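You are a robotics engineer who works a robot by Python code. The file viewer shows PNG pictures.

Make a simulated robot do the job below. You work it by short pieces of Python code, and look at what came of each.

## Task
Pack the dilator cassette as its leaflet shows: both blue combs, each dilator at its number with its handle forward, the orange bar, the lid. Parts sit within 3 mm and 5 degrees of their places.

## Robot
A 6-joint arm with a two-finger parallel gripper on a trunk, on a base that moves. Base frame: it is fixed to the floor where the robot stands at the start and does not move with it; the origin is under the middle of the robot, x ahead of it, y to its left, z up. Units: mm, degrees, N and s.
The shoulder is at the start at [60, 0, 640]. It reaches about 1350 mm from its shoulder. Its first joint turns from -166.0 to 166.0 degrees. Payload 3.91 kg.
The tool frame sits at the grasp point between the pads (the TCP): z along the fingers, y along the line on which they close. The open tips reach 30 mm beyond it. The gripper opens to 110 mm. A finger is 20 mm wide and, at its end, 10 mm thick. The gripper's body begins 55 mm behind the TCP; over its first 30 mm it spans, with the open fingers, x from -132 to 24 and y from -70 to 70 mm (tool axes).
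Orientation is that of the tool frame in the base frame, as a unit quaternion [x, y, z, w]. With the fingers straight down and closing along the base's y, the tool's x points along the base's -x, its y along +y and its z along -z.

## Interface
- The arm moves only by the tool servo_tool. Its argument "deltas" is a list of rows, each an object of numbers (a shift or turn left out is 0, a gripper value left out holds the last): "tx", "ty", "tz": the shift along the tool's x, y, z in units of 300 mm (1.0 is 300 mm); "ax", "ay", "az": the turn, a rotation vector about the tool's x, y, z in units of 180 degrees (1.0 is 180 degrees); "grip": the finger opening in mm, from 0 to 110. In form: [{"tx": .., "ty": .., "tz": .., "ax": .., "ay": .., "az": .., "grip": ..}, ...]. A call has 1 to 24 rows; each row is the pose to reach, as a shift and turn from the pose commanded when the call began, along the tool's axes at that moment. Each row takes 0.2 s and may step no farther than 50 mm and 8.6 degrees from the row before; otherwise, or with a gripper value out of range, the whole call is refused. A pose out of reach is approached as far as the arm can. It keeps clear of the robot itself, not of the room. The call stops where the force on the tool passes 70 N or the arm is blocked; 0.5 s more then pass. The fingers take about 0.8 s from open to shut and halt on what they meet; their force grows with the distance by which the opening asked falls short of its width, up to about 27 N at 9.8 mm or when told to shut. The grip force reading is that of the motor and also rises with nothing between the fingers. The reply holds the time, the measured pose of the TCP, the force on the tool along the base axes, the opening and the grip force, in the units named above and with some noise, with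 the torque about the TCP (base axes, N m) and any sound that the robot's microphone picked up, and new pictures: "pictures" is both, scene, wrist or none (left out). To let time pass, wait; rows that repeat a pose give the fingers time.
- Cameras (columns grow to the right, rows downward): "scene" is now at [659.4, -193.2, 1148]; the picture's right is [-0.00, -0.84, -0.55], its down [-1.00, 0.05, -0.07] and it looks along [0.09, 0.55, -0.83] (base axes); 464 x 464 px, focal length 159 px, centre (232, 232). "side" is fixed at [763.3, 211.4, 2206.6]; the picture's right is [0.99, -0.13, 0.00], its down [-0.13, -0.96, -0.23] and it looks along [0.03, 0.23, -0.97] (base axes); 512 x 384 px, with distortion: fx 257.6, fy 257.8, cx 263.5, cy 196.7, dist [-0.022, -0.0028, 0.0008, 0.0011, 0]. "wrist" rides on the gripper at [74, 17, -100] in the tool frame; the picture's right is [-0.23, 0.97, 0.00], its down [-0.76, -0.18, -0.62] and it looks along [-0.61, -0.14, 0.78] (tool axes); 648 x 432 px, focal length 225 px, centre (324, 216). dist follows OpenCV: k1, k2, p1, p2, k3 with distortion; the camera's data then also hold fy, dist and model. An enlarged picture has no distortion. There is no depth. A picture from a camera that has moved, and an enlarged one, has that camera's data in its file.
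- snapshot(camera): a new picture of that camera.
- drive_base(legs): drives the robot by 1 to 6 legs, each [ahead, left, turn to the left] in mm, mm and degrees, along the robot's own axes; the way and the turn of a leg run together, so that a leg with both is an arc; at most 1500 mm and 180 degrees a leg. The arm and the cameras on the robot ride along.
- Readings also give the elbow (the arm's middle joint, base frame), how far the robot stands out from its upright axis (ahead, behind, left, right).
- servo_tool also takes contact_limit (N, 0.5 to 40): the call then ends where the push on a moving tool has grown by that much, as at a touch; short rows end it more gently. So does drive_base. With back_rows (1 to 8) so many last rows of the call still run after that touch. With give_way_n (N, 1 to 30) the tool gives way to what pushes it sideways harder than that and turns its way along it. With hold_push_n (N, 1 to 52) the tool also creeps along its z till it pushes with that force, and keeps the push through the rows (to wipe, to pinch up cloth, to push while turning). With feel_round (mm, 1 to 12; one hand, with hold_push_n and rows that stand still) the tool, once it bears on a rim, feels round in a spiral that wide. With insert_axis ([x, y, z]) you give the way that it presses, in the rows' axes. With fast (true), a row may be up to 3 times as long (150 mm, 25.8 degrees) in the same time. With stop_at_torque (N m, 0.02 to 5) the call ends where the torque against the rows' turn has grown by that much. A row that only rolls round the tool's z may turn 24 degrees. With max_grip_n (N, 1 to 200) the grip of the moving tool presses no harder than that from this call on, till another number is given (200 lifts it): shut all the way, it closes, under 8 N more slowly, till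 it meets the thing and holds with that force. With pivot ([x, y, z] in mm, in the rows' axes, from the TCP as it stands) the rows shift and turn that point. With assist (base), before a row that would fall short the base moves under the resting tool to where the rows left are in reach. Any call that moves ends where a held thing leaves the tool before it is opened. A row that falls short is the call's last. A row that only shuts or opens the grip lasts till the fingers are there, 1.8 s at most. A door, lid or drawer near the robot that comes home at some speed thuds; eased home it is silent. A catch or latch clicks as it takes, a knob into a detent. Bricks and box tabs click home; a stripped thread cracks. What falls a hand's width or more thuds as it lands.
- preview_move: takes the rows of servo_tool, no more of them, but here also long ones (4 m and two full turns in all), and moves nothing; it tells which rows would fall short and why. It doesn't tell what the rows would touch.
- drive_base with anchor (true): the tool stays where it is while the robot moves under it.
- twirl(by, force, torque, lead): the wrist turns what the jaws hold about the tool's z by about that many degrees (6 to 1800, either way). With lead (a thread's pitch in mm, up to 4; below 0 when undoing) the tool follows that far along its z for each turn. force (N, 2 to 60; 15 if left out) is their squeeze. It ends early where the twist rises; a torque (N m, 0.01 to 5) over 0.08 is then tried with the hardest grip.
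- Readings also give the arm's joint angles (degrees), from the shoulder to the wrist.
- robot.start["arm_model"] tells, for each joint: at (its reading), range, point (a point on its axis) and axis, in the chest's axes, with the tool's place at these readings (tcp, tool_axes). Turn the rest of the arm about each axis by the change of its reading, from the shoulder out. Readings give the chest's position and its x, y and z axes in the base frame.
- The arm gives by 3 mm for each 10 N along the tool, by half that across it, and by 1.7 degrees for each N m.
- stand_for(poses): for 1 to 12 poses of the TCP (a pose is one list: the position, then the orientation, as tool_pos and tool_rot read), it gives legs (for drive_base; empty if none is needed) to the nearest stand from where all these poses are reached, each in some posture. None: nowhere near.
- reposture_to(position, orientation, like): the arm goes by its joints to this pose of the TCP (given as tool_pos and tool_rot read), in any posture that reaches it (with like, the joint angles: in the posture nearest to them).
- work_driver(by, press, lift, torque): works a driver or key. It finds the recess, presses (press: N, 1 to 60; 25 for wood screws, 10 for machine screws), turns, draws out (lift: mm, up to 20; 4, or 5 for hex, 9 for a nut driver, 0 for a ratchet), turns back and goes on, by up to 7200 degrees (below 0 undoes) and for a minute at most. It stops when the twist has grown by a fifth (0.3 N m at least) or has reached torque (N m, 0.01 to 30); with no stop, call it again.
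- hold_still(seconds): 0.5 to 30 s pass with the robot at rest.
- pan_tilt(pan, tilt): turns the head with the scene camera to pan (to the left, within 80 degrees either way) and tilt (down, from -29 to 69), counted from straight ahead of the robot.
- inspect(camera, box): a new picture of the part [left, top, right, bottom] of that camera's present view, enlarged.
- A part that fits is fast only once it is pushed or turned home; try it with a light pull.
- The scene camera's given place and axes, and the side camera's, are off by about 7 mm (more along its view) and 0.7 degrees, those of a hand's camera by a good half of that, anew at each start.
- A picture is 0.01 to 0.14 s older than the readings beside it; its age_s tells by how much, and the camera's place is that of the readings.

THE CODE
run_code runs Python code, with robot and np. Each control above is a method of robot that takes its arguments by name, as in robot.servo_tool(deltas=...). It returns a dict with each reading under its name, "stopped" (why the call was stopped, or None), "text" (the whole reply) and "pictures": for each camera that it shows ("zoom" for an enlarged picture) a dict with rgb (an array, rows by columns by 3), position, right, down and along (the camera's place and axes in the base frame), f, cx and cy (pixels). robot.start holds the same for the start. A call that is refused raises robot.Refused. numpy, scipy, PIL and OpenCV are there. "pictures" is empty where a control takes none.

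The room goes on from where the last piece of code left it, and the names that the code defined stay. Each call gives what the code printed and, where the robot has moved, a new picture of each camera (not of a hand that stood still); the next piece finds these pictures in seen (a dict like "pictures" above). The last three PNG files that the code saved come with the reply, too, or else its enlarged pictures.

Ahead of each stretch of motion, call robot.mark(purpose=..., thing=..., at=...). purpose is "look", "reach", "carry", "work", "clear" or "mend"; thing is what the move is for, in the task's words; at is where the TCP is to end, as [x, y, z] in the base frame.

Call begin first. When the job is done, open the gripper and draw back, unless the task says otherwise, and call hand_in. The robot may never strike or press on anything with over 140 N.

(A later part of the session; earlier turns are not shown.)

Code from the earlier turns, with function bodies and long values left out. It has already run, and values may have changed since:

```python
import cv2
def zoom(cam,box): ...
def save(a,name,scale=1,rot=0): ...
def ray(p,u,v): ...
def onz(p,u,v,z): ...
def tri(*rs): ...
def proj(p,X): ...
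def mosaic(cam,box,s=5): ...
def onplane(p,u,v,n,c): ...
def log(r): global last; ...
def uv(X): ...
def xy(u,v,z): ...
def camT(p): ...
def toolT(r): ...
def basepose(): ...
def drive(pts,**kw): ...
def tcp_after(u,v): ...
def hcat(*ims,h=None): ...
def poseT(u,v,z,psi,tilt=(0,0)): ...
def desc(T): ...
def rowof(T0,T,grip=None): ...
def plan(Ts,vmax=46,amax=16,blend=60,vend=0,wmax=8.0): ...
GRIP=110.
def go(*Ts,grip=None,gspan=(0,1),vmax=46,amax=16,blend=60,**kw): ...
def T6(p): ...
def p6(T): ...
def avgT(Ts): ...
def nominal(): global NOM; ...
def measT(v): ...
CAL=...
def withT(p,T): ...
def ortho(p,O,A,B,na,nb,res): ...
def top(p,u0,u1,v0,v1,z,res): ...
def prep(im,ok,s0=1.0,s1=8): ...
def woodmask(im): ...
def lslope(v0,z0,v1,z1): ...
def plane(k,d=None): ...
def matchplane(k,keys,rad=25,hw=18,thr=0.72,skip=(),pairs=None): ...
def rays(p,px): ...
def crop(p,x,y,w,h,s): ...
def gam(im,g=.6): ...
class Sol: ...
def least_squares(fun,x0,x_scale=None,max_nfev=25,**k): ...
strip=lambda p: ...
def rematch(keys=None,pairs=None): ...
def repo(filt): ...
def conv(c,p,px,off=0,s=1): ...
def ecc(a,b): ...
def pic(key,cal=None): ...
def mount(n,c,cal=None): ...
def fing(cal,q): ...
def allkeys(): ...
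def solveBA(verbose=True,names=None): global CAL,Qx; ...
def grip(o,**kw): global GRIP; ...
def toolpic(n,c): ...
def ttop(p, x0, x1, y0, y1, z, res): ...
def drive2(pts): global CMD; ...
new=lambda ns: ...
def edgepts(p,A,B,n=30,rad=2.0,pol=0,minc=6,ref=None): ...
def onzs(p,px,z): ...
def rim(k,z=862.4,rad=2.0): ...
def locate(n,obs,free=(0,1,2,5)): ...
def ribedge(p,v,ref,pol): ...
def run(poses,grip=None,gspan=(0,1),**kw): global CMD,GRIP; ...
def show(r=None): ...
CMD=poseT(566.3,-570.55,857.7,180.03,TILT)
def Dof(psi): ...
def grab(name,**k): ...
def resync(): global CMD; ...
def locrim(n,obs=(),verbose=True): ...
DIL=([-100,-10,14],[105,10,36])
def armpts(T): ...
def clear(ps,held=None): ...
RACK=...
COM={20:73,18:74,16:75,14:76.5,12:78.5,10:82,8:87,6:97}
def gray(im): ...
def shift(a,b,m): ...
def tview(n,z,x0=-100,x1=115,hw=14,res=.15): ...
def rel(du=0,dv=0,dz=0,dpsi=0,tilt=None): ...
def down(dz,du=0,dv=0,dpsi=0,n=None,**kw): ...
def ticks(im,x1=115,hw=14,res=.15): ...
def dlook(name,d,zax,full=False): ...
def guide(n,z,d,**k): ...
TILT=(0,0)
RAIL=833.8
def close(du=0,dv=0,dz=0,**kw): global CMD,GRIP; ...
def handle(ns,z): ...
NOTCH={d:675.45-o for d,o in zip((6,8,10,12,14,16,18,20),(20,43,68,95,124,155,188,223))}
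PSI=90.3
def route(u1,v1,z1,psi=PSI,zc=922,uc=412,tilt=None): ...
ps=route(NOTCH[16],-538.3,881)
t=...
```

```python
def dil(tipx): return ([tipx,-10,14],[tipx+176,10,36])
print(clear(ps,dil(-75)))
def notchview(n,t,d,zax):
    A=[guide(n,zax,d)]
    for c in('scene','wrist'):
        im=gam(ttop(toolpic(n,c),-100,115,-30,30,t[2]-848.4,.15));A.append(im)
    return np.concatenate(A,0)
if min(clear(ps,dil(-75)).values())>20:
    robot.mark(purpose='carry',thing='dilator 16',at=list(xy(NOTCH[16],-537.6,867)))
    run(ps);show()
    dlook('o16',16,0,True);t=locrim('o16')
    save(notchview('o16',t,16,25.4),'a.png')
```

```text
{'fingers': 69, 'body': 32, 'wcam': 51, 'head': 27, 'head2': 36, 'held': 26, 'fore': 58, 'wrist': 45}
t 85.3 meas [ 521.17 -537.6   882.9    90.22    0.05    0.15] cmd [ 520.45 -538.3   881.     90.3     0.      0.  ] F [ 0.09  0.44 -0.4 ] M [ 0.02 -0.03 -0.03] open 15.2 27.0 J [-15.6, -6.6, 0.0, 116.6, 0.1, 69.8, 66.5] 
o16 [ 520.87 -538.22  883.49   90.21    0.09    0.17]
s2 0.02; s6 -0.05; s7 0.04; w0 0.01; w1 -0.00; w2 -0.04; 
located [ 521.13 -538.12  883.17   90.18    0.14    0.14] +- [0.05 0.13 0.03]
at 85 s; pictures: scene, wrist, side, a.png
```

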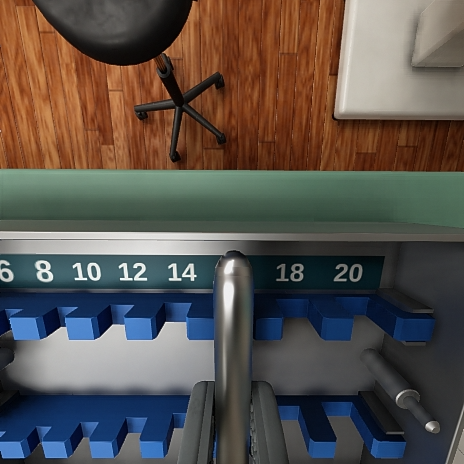

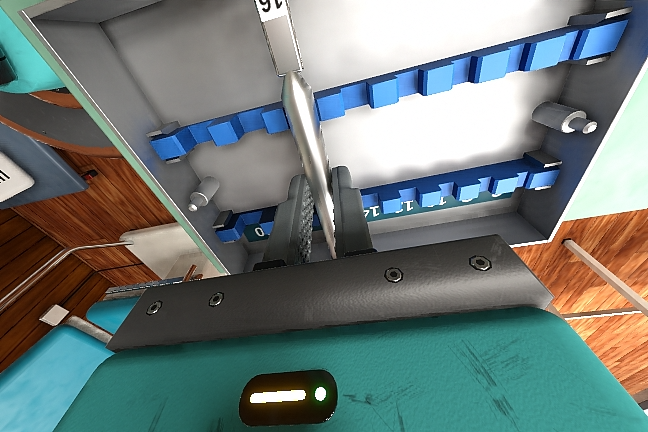

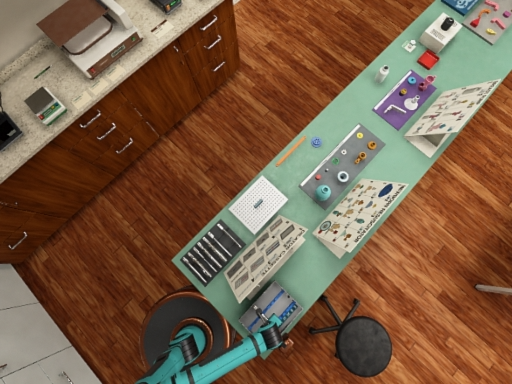

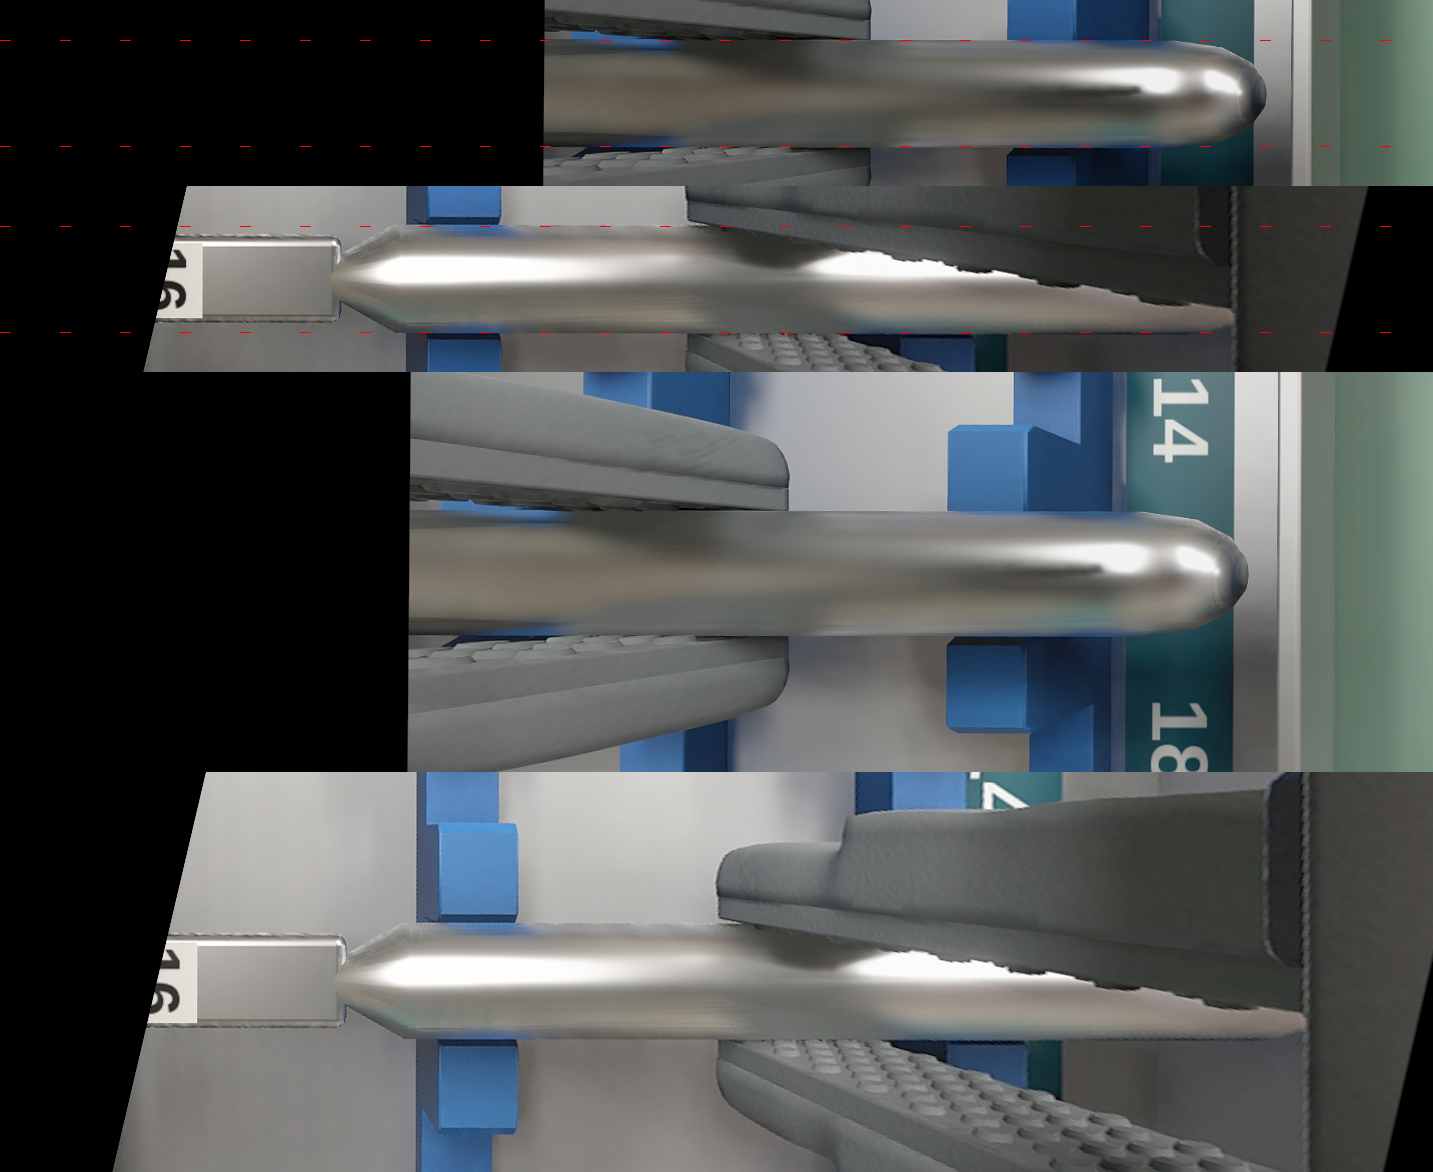

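```python
def seat(dz,du=0,dv=0,dpsi=0,over=1.0,lim=3):
    zs=[min(2.5,dz*.3)];n=max(1,int(np.ceil((dz-1.5-zs[0])/4.8)))
    zs+=list(np.linspace(zs[0],dz-1.5,n+1)[1:])+[dz,dz+over]
    return run([rel(du,dv,-z,dpsi) for z in zs],contact_limit=lim)
seat(16.0,du=-1.1,dv=.3);show()
dlook('s16',16,0,True);t=locrim('s16')
save(np.concatenate([guide('s16',25.4,16)],0),'a.png')
```

```text
t 86.8 meas [ 519.04 -537.7   873.1    90.11    0.16    0.2 ] cmd [ 519.35 -538.    871.2    90.3     0.      0.  ] F [ 0.2   0.73 -2.2 ] M [-0.02  0.02  0.  ] open 15.2 26.8 J [-15.5, -6.6, 0.0, 117.6, 0.1, 68.8, 66.4] ['stopped in row 5: the force on the tool changed by as much as was asked; the commanded pos']
s16 [ 518.56 -538.09  874.06   90.1     0.12    0.16]
s6 -0.06; s7 0.04; w0 0.02; w1 -0.02; w2 -0.01; 
located [ 519.18 -538.26  873.95   90.08    0.12    0.11] +- [0.05 0.16 0.06]
at 87 s; pictures: scene, wrist, side, a.png
```

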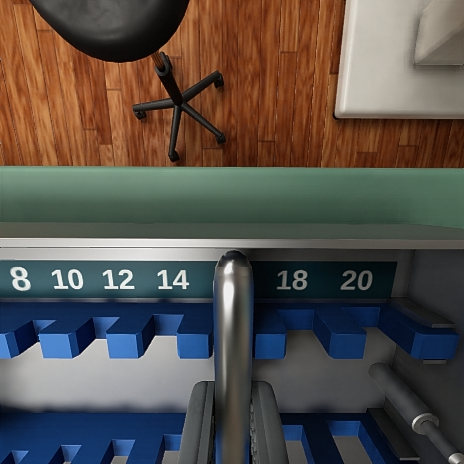

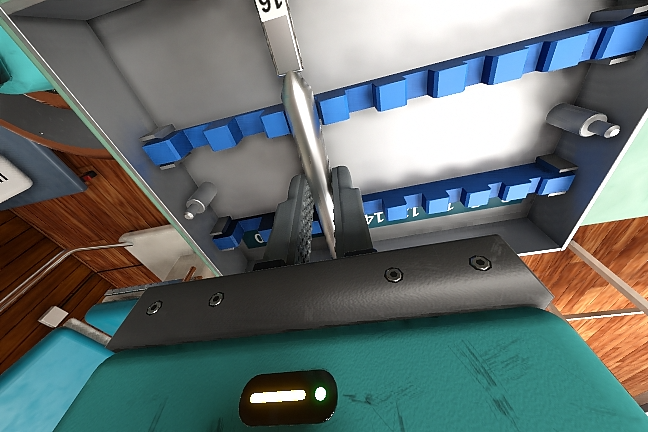

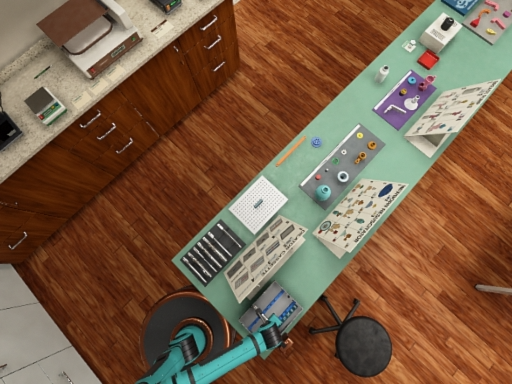

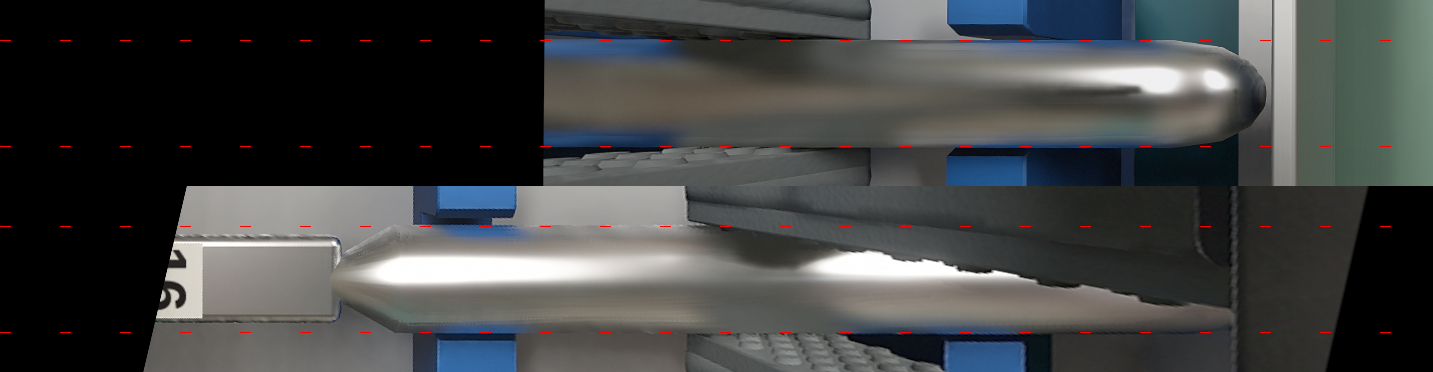

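```python
seat(6.8,du=.65,dv=.3,dpsi=0);show()
dlook('s16',16,0,True);t=locrim('s16')
save(np.concatenate([guide('s16',t[2]-848.4,20)],0),'a.png')
```

```text
t 88.4 meas [ 519.31 -537.52  869.1    90.22    0.      0.26] cmd [ 520.  -537.7  867.2   90.3    0.     0. ] F [ 0.22 -0.05 -1.1 ] M [ 0.02 -0.01 -0.03] open 15.2 26.7 J [-15.6, -6.4, 0.0, 118.0, 0.1, 68.3, 66.4] ['stopped in row 4: the force on the tool changed by as much as was asked; the commanded pos']
s16 [ 519.26 -538.31  868.8    90.17    0.05    0.18]
s6 -0.08; s7 0.04; w0 0.04; w1 -0.03; w2 -0.01; 
located [ 519.41 -538.03  868.33   90.17    0.05    0.16] +- [0.05 0.17 0.06]
at 88 s; pictures: scene, wrist, side, a.png
```

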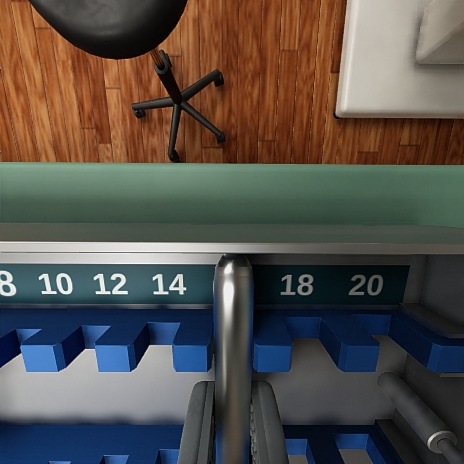

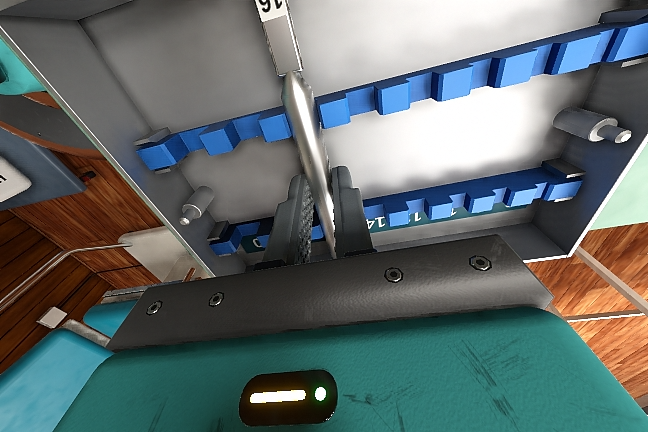

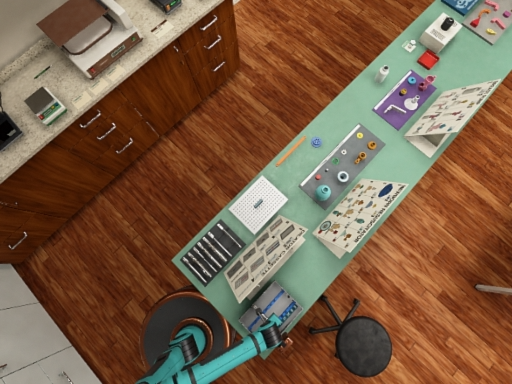

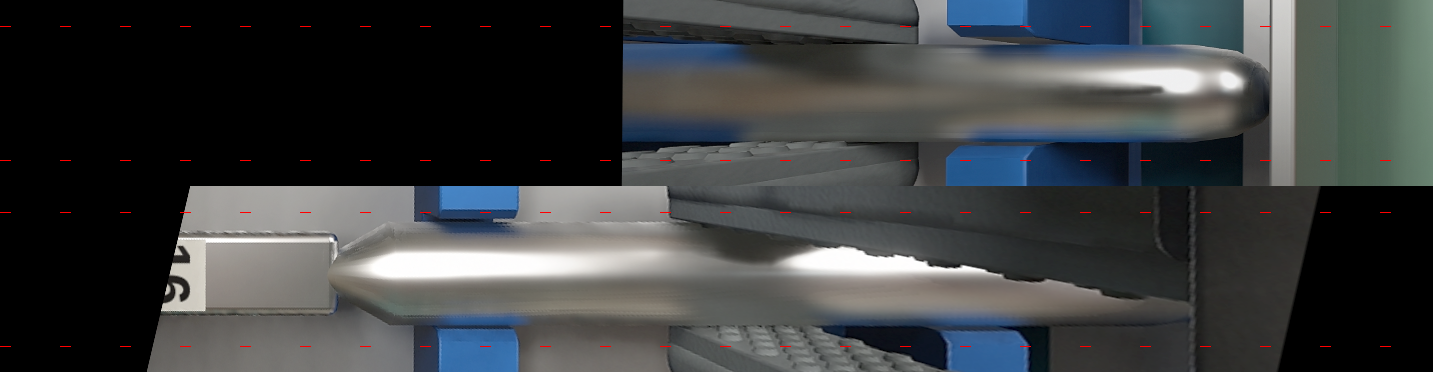

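```python
def release_and_reach(prev,d,o_rel,o_new,gx=None,below=5,zoff=1.7,duv=(0,-1.2)):
    t=desc(CMD)
    robot.mark(purpose='clear',thing='dilator %d'%prev,at=list(xy(t[0],t[1],922)))
    grip(o_rel);show()
    dlook('r%d'%prev,prev,0)
    u,vc=RACK[d];vg=vc-88+(gx or COM[d]);zg=RAIL+d/2-below+30
    ps=route(u+duv[0],vg+duv[1],zg-zoff,psi=89.9)
    c=clear(ps);print(len(ps),c)
    assert min(c.values())>15 and len(ps)<=24
    robot.mark(purpose='reach',thing='dilator %d'%d,at=list(xy(u,vg,zg)))
    run(ps,grip=o_new,gspan=(.4,1));show()
    t=dlook('a%d'%d,d,0);return t
def route(u1,v1,z1,psi=PSI,zc=922,uc=412,tilt=None):
    d=desc(CMD);u0,v0=d[:2];tl=TILT if tilt is None else tilt
    W=[poseT(u0,v0,zc,d[3],TILT)];bl=[30]
    if u0>uc+70: W.append(poseT(uc,v0+np.sign(v1-v0)*10,zc,psi));bl.append(130)
    else: W.append(poseT(min(uc+8,u0),v0+np.sign(v1-v0)*110,zc,psi));bl.append(80)
    if u1>uc+70: W.append(poseT(uc,v1-np.sign(v1-v0)*10,zc,psi));bl.append(130)
    else: W.append(poseT(min(uc+8,u1),v1-np.sign(v1-v0)*110,zc,psi));bl.append(80)
    W+=[poseT(u1,v1,zc,psi,tl),poseT(u1,v1,z1,psi,tl)];bl.append(25)
    for a in(8,10,13,16):
        ps=plan([CMD]+W,blend=bl,amax=a,vmax=48)
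        if len(ps)<=24: return ps
def casview(name='b.png',z=846):
    zz=withT(zoom('side',[228,280,314,350]),CAL['F']['side']);im=top(zz,415,685,-625,-425,z,.3)
    for v in(-612.7,-436.5):
        y=int((-425-v)/.3)
        for x in range(0,im.shape[1],20): cv2.line(im,(x,y),(x+4,y),(255,0,0),1)
    save(im,name)
t=release_and_reach(16,18,22,29)
save(np.concatenate([guide('a18',t[2]-RAIL-9,18),guide('r16',25.9,16)],0),'a.png');casview(z=842.4)
```

```text
t 88.9 meas [ 520.28 -536.63  868.8    90.22    0.      0.26] cmd [ 520.  -537.7  867.2   90.3    0.     0. ] F [-0.09 -1.08 -0.8 ] M [-0.01 -0.04  0.01] open 22.3 0.1 J [-15.6, -6.4, 0.0, 118.0, 0.1, 68.3, 66.5] ['mean force: [-0.11, -0.37, -0.66]']
r16 [ 519.49 -537.57  868.77   90.17    0.02    0.18]
19 {'fingers': 58, 'body': 26, 'wcam': 49, 'head': 24, 'head2': 29, 'fore': 55, 'wrist': 42}
t 93.2 meas [ 465.85 -115.46  868.     90.11    0.16    0.2 ] cmd [ 466.  -115.7  866.1   89.9    0.     0. ] F [-0.39 -0.33  0.7 ] M [0.04 0.   0.04] open 29.1 0.0 J [-67.2, -10.2, 0.0, 121.7, 0.1, 68.3, 118.1] 
a18 [ 465.56 -115.42  868.35   90.09    0.19    0.22]
at 93 s; pictures: scene, wrist, side, a.png, b.png
```

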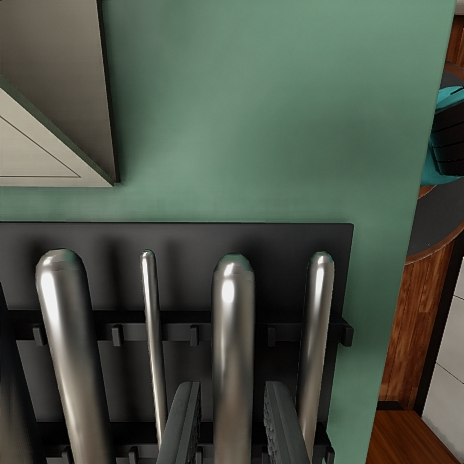

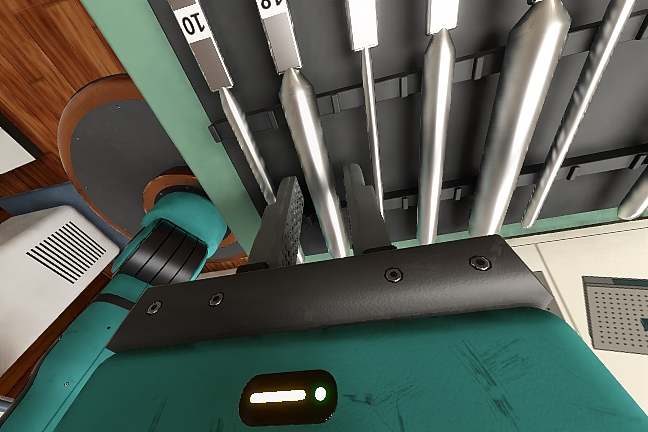

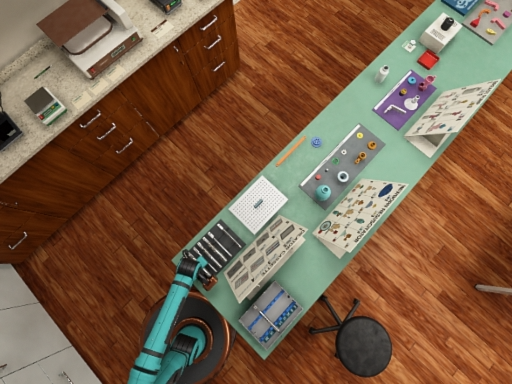

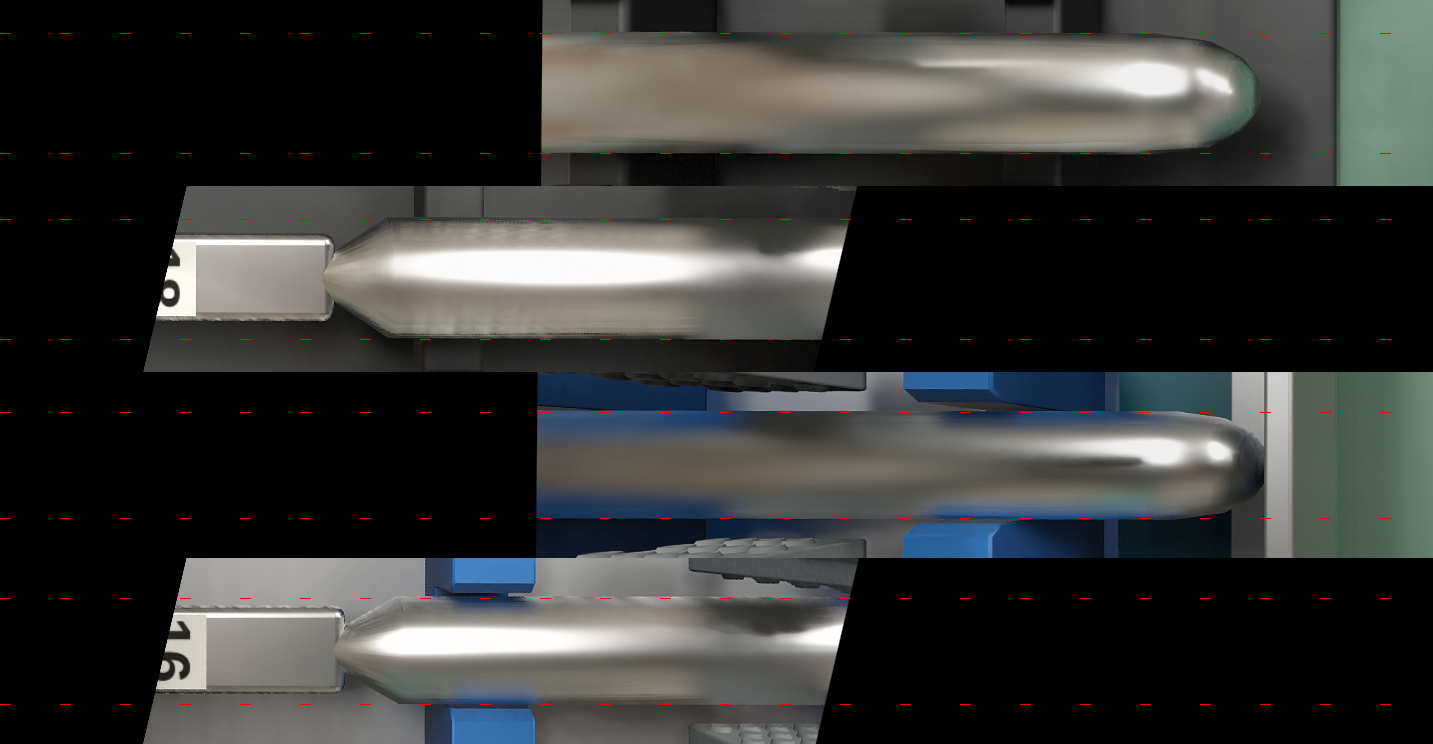

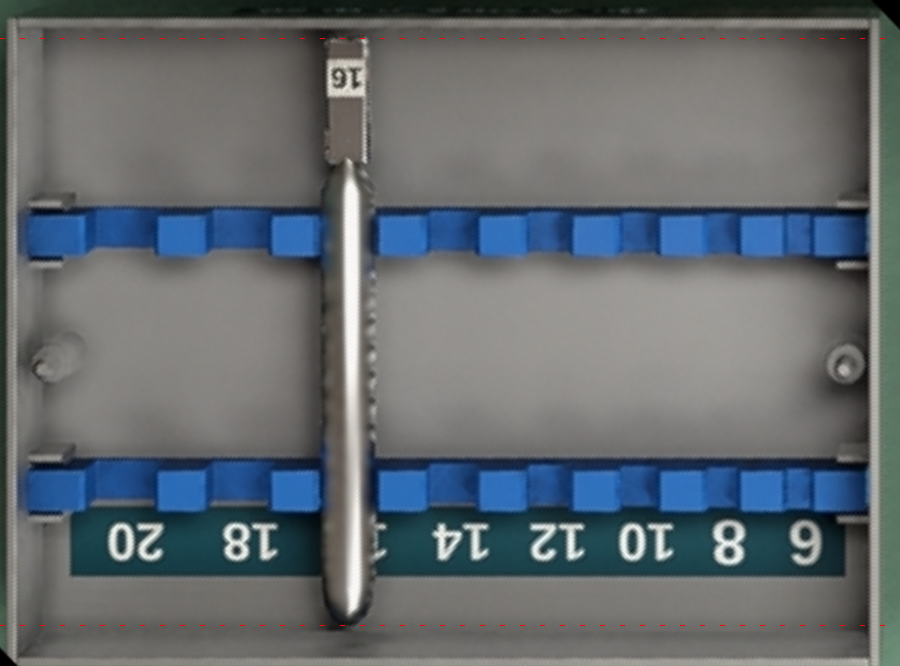

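```python
for k in NOTCH: NOTCH[k]-=0.6
def carry(d,tipx,zax,h,psi=90.2,duv=(-.2,-.3),zoff=2.1):
    vt=-612.7-tipx
    ps=route(NOTCH[d]+duv[0],vt+duv[1],848.4+h+zax-zoff,psi=psi)
    c=clear(ps,dil(tipx));print(len(ps),c)
    assert min(c.values())>15
    robot.mark(purpose='carry',thing='dilator %d'%d,at=list(xy(NOTCH[d],vt,850.4-d/2+zax)))
    run(ps);show()
    return overlook('o%d'%d,d,tipx,zax)
def teeth(n,t):
    """notch offsets (u, against NOTCH) of rear and front comb from the chamfer-top edges"""
    im=[]
    for c,v in(('scene',-570.8),('wrist',-494.5)):
        u0=t[0]-50;a=gam(top(pic(n+'/'+c),u0,u0+100,v-8,v+8,848.4,.07),.7)
        for d,un in NOTCH.items():
            for s in(-1,1):
                x=int(round((un+s*(d/2+1.85)-u0)/.07-.5))
                for y in range(0,a.shape[0],38): cv2.line(a,(x,y),(x,y+12),(255,0,0),1)
        im.append(a)
    return np.concatenate(im[::-1],0)
def vcat(*ims):
    w=max(i.shape[1] for i in ims);return np.concatenate([cv2.copyMakeBorder(i,0,2,0,w-i.shape[1],cv2.BORDER_CONSTANT) for i in ims],0)
def overlook(n,d,tipx,zax):
    dlook(n,d,0,True);t=locrim(n);T=CAL['T'][n]
    ax=lambda x:uv((T@[x,0,zax,1])[:3])
    xr,xf=-570.8-t[1],-494.5-t[1]
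    print('need du rear %.2f front %.2f  dv %.2f  dz %.2f'%(NOTCH[d]-ax(xr)[0],NOTCH[d]-ax(xf)[0],-612.7-ax(tipx)[1],850.4-d/2-ax((xr+xf)/2)[2]))
    save(vcat(guide(n,zax,d),teeth(n,t)),'a.png');return t
close();show()
assert 16<last['opening']<19
t=carry(18,-74,25.5,6)
```

```text
t 93.7 meas [ 466.05 -115.36  867.8    89.7    -0.05    0.1 ] cmd [ 466.  -115.7  866.1   89.9    0.     0. ] F [-1.16 -0.49  0.8 ] M [-0.01 -0.02  0.04] open 17.1 27.5 J [-67.2, -10.2, 0.0, 121.7, 0.1, 68.3, 118.5] ['mean force: [-0.08, -0.22, 0.24]']
18 {'fingers': 59, 'body': 26, 'wcam': 52, 'head': 24, 'head2': 28, 'held': 32, 'fore': 56, 'wrist': 43}
t 97.8 meas [ 485.48 -539.82  878.2    90.22   -0.1     0.21] cmd [ 486.65 -539.    877.8    90.2     0.      0.  ] F [-0.25 -0.31 -1.5 ] M [-0.02  0.01  0.  ] open 17.1 27.0 J [-13.7, -9.5, 0.0, 119.8, 0.2, 69.7, 64.6] 
o18 [ 485.58 -540.13  878.78   90.16    0.02    0.26]
s2 -0.05; s3 0.63; s6 -0.08; s7 0.01; w0 0.05; w1 -0.08; w2 -0.11; w3 0.11; w6 0.21; w7 -0.10; 
located [ 486.28 -539.99  878.67   90.03    0.09    0.26] +- [0.05 0.11 0.07]
need du rear 0.51 front 0.55  dv 1.17  dz -11.81
at 98 s; pictures: scene, wrist, side, a.png
```

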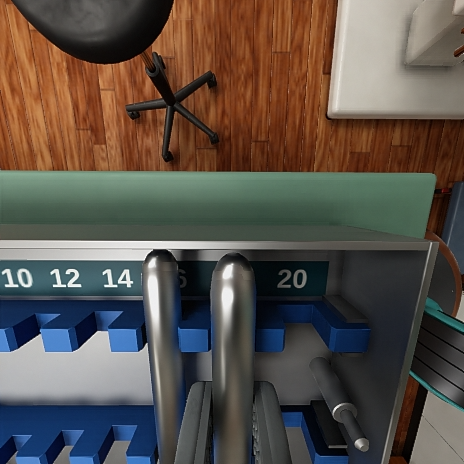

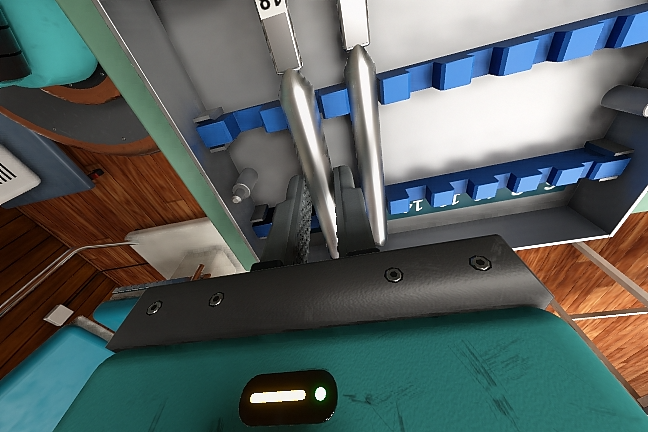

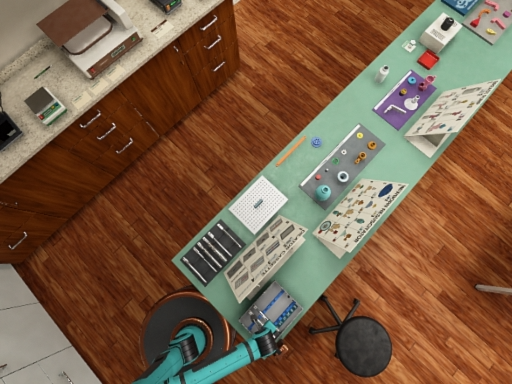

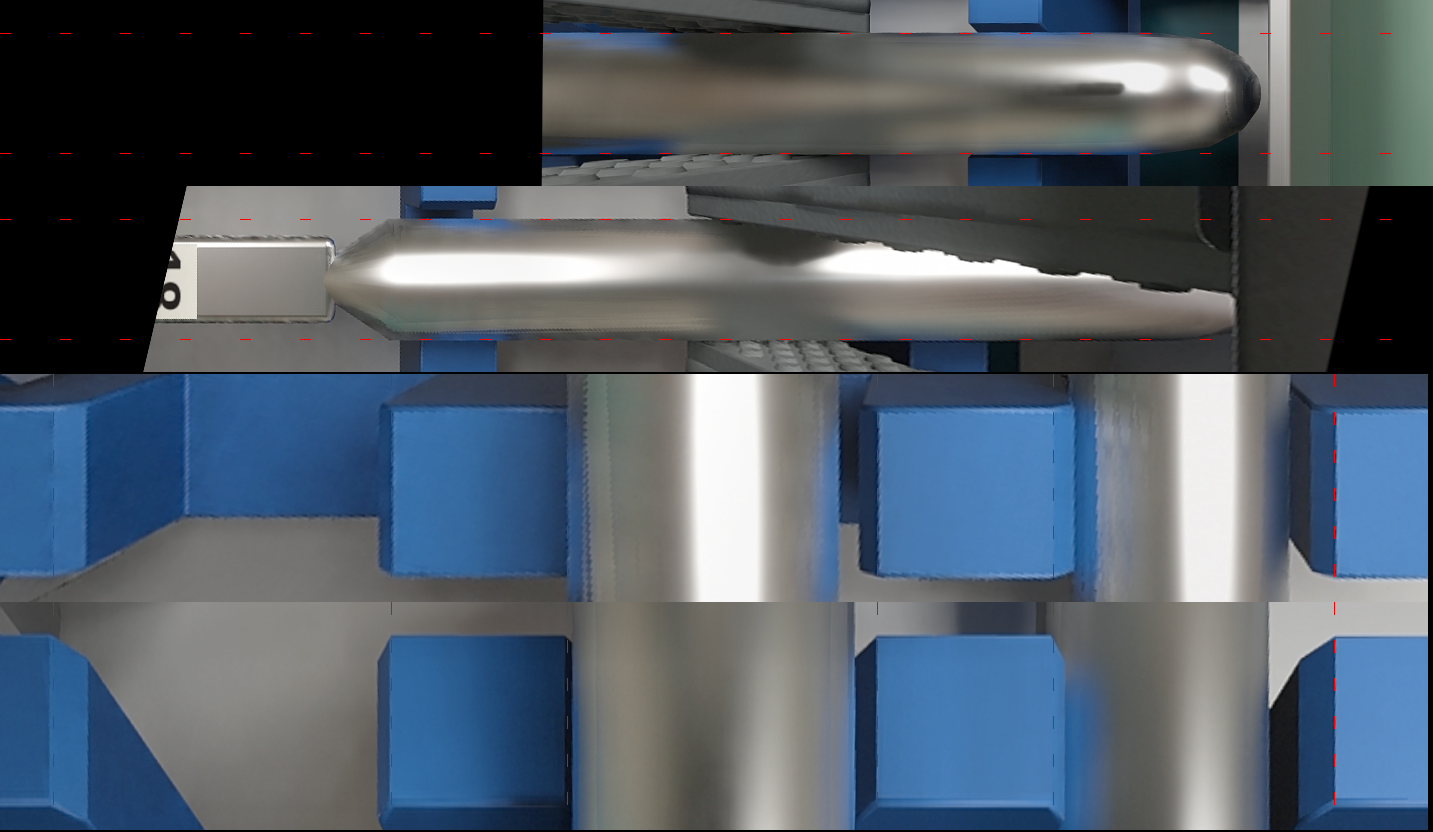

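```python
seat(11.8,du=.65,dv=.9,over=1.6,lim=4.5);show()
t=overlook('s18',18,-74.1,25.5)
save(guide('s18',25.5,18),'a.png',.6)
```

```text
t 99.2 meas [ 486.93 -538.17  866.6    90.22   -0.1     0.21] cmd [ 487.3 -538.1  864.4   90.2    0.     0. ] F [0.98 0.11 0.9 ] M [-0.05 -0.02  0.04] open 17.1 27.4 J [-14.0, -9.2, 0.0, 120.8, 0.2, 68.3, 64.8] 
s18 [ 486.75 -538.77  866.7    90.15    0.05    0.22]
s6 -0.06; s7 0.05; w2 -0.10; w3 0.13; w6 0.29; w7 -0.08; 
located [ 487.3  -538.27  867.04   90.06    0.07    0.2 ] +- [0.06 0.19 0.15]
need du rear -0.51 front -0.43  dv -0.42  dz -0.16
at 99 s; pictures: scene, wrist, side, a.png
```

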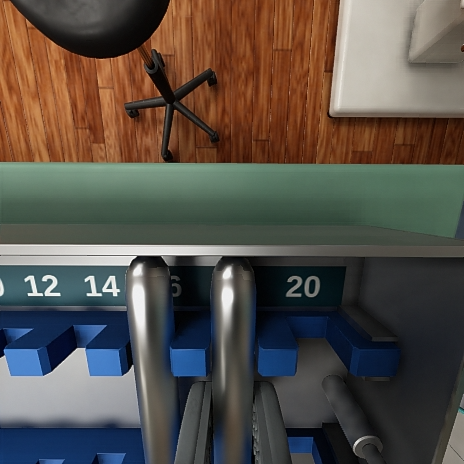

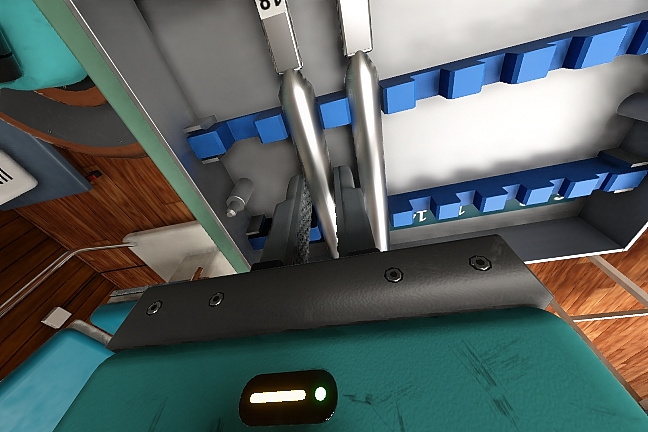

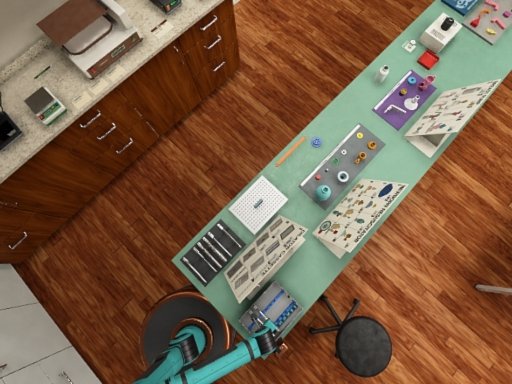

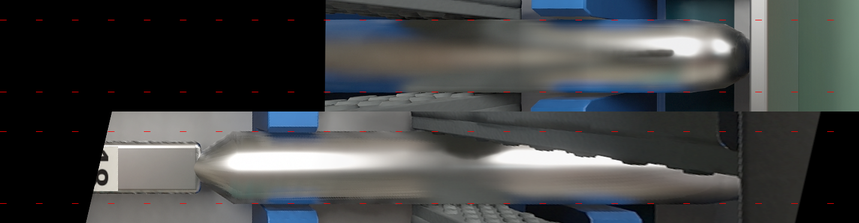

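```python
def route(u1,v1,z1,psi=PSI,zc=922,uc=412,tilt=None):
    d=desc(CMD);u0,v0=d[:2];tl=TILT if tilt is None else tilt;s=np.sign(v1-v0)
    W=[poseT(u0,v0,zc,d[3],TILT)];bl=[30]
    if u0>uc+70: W.append(poseT(uc,min(v0+s*10,-125),zc,psi));bl.append(130)
    else: W.append(poseT(min(uc+8,u0),-420 if s>0 else -225,zc,psi));bl.append(80)
    if u1>uc+70: W.append(poseT(uc,min(v1-s*10,-125),zc,psi));bl.append(130)
    else: W.append(poseT(min(uc+8,u1),-420 if s<0 else -225,zc,psi));bl.append(80)
    W+=[poseT(u1,v1,zc,psi,tl),poseT(u1,v1,z1,psi,tl)];bl.append(25)
    for a in(8,10,13,16):
        ps=plan([CMD]+W,blend=bl,amax=a,vmax=48)
        if len(ps)<=24: return ps
t=release_and_reach(18,20,23.5,23.5,gx=151.5)
save(guide('a20',t[2]-RAIL-10,20,x0=-165,x1=50),'a.png');casview(z=842)
```

```text
t 99.9 meas [ 487.62 -537.95  865.5    90.22   -0.1     0.21] cmd [ 487.3 -538.1  864.4   90.2    0.     0. ] F [-0.06  0.56 -0.3 ] M [-0.05 -0.03 -0.03] open 23.2 0.1 J [-14.0, -9.2, 0.0, 120.9, 0.2, 68.2, 64.9] ['mean force: [-0.36, 0.02, 0.62]']
r18 [ 486.84 -537.81  865.61   90.12    0.02    0.25]
21 {'fingers': 69, 'body': 32, 'wcam': 53, 'head': 42, 'head2': 47, 'fore': 60, 'wrist': 47}
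t 104.6 meas [574.59 -37.58 869.9   89.96   0.     0.  ] cmd [573.9 -38.2 867.1  89.9   0.    0. ] F [ 0.66 -0.14 -0.4 ] M [0.02 0.02 0.01] open 23.2 0.2 J [-68.8, 2.4, 0.0, 108.7, 0.0, 68.7, 119.8] 
a20 [574.35 -38.08 869.98  89.97   0.08   0.07]
at 105 s; pictures: scene, wrist, side, a.png, b.png
```

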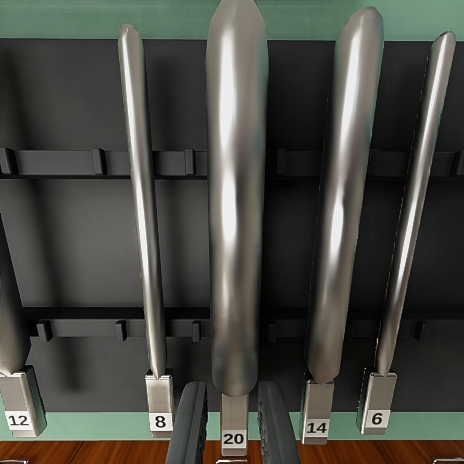

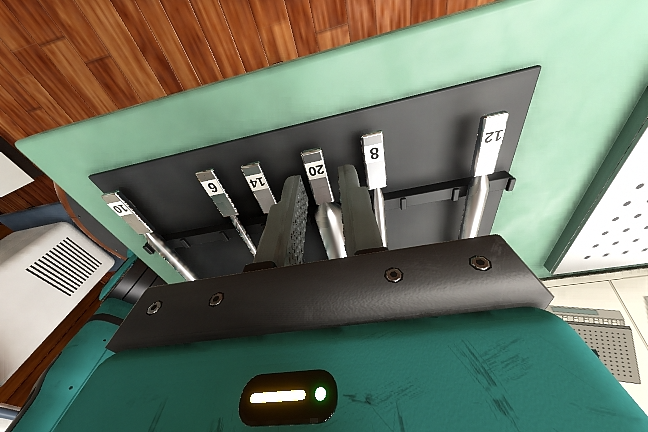

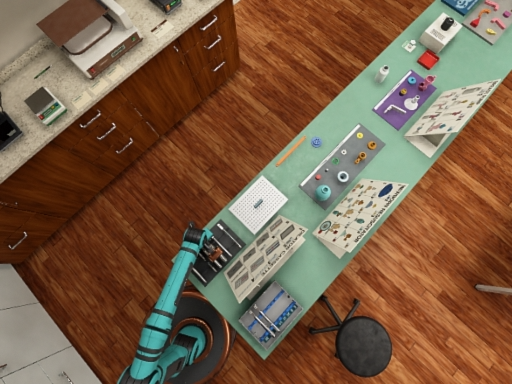

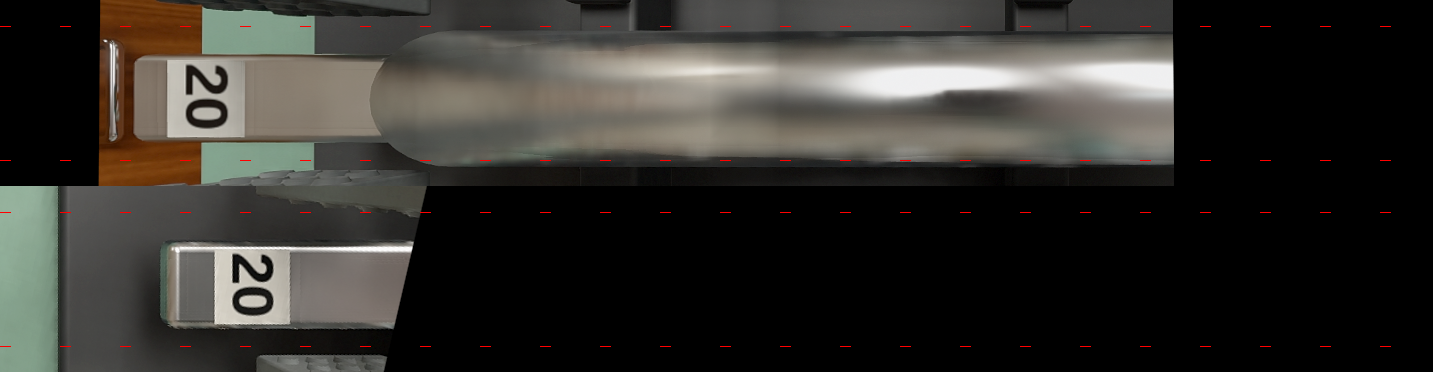

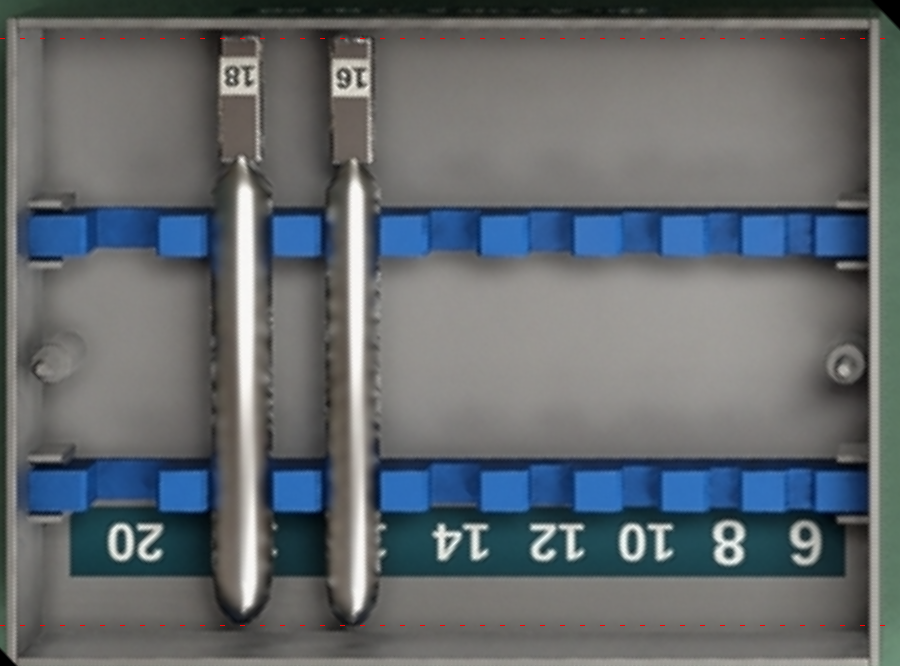

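```python
ims=[]
for n in('s16','o18','s18','r18'):
    if n=='r18': CAL['T'][n]=CAL['T']['s18'].copy();CAL['T'][n][2,3]-=.7
    ims.append(vcat(gam(top(pic(n+'/wrist'),470,540,-505,-445,845,.16)),gam(top(pic(n+'/scene'),470,540,-585,-520,845,.16))))
save(np.concatenate(ims,1),'a.png')
```

```text
at 105 s; pictures: a.png
```

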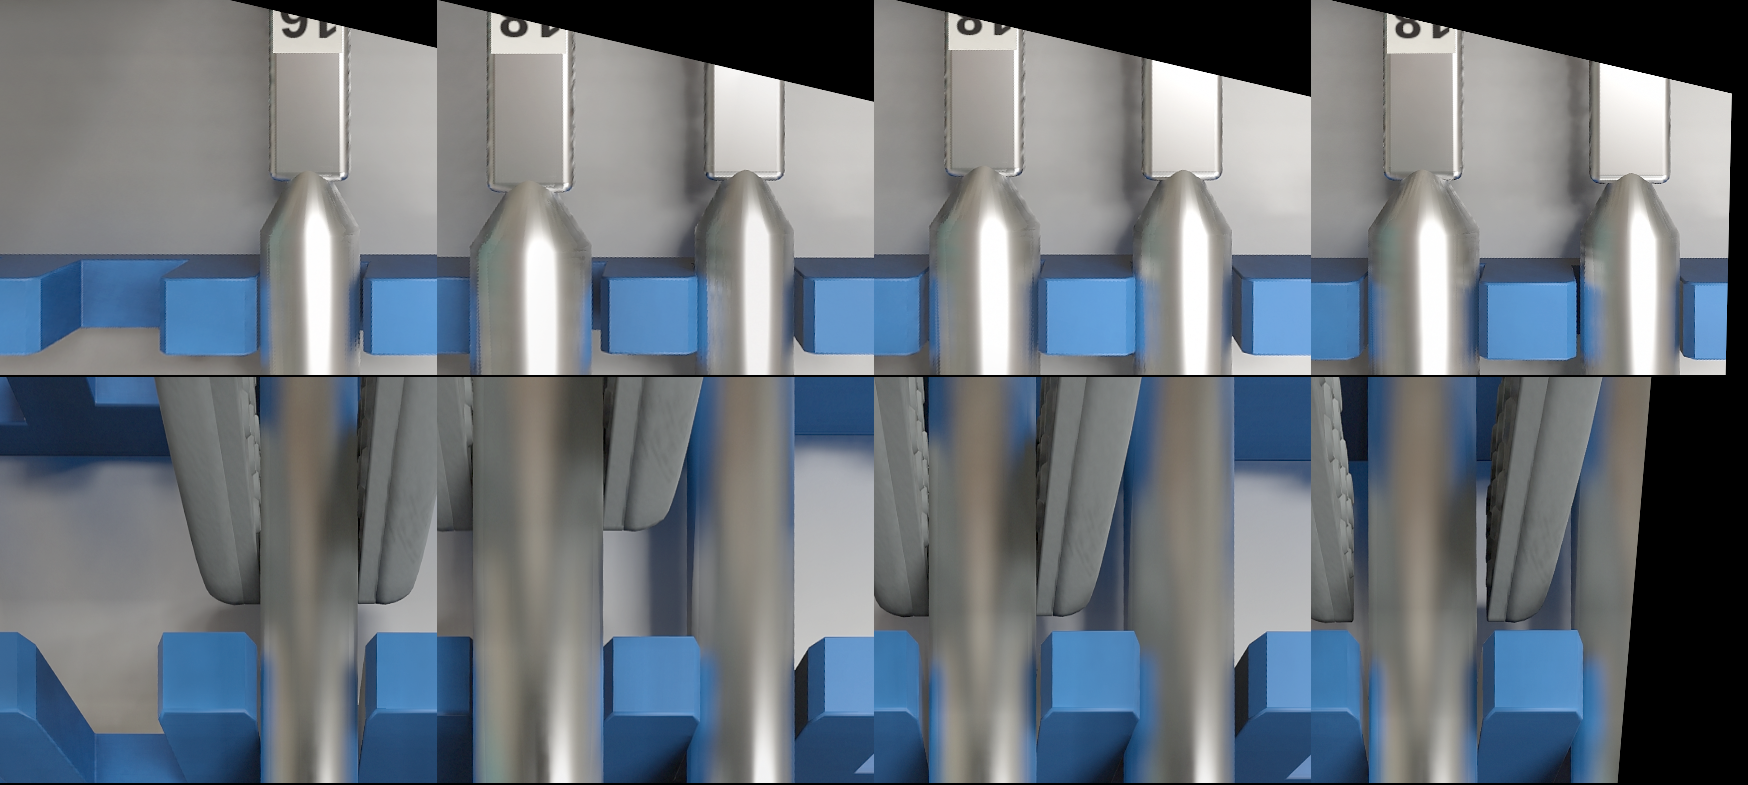

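```python
def dlook(name,d,zax,full=False):
    g=grab(name,sbox=[0,0,464,464] if full else [120,0,345,464],wbox=[0,0,648,270] if full else [235,0,390,270],ss=4,ws=3 if full else 4)
    t=desc(CAL['T'][name]);print(name,t)
    return t
close(du=-.85);show()
t=dlook('g20',20,0)
robot.mark(purpose='carry',thing='dilator 20',at=list(xy(NOTCH[20],-462,866.5)))
down(24,n=3);show()
t2=dlook('l20',20,0)
save(vcat(guide('g20',26.2,20,x0=-165,x1=50),guide('l20',26.2,20,x0=-165,x1=50)),'a.png')
```

```text
t 105.3 meas [574.09 -37.57 869.5   90.11   0.05  -0.1 ] cmd [573.05 -38.2  867.1   89.9    0.     0.  ] F [ 0.22 -0.05  1.  ] M [ 0.05 -0.02  0.01] open 12.4 27.0 J [-68.8, 2.4, 0.0, 108.7, 0.0, 68.7, 119.8] 
g20 [573.83 -38.11 869.58  90.03   0.06   0.03]
t 106.6 meas [572.75 -38.29 893.2   89.96   0.     0.26] cmd [573.05 -38.2  891.1   89.9    0.     0.  ] F [-1.19 -0.2  -1.4 ] M [ 0.1  -0.02 -0.01] open 12.4 27.5 J [-68.8, 1.7, 0.0, 107.0, 0.2, 71.1, 119.8] 
l20 [572.36 -38.55 893.21  89.98   0.02   0.28]
at 107 s; pictures: scene, wrist, side, a.png
```

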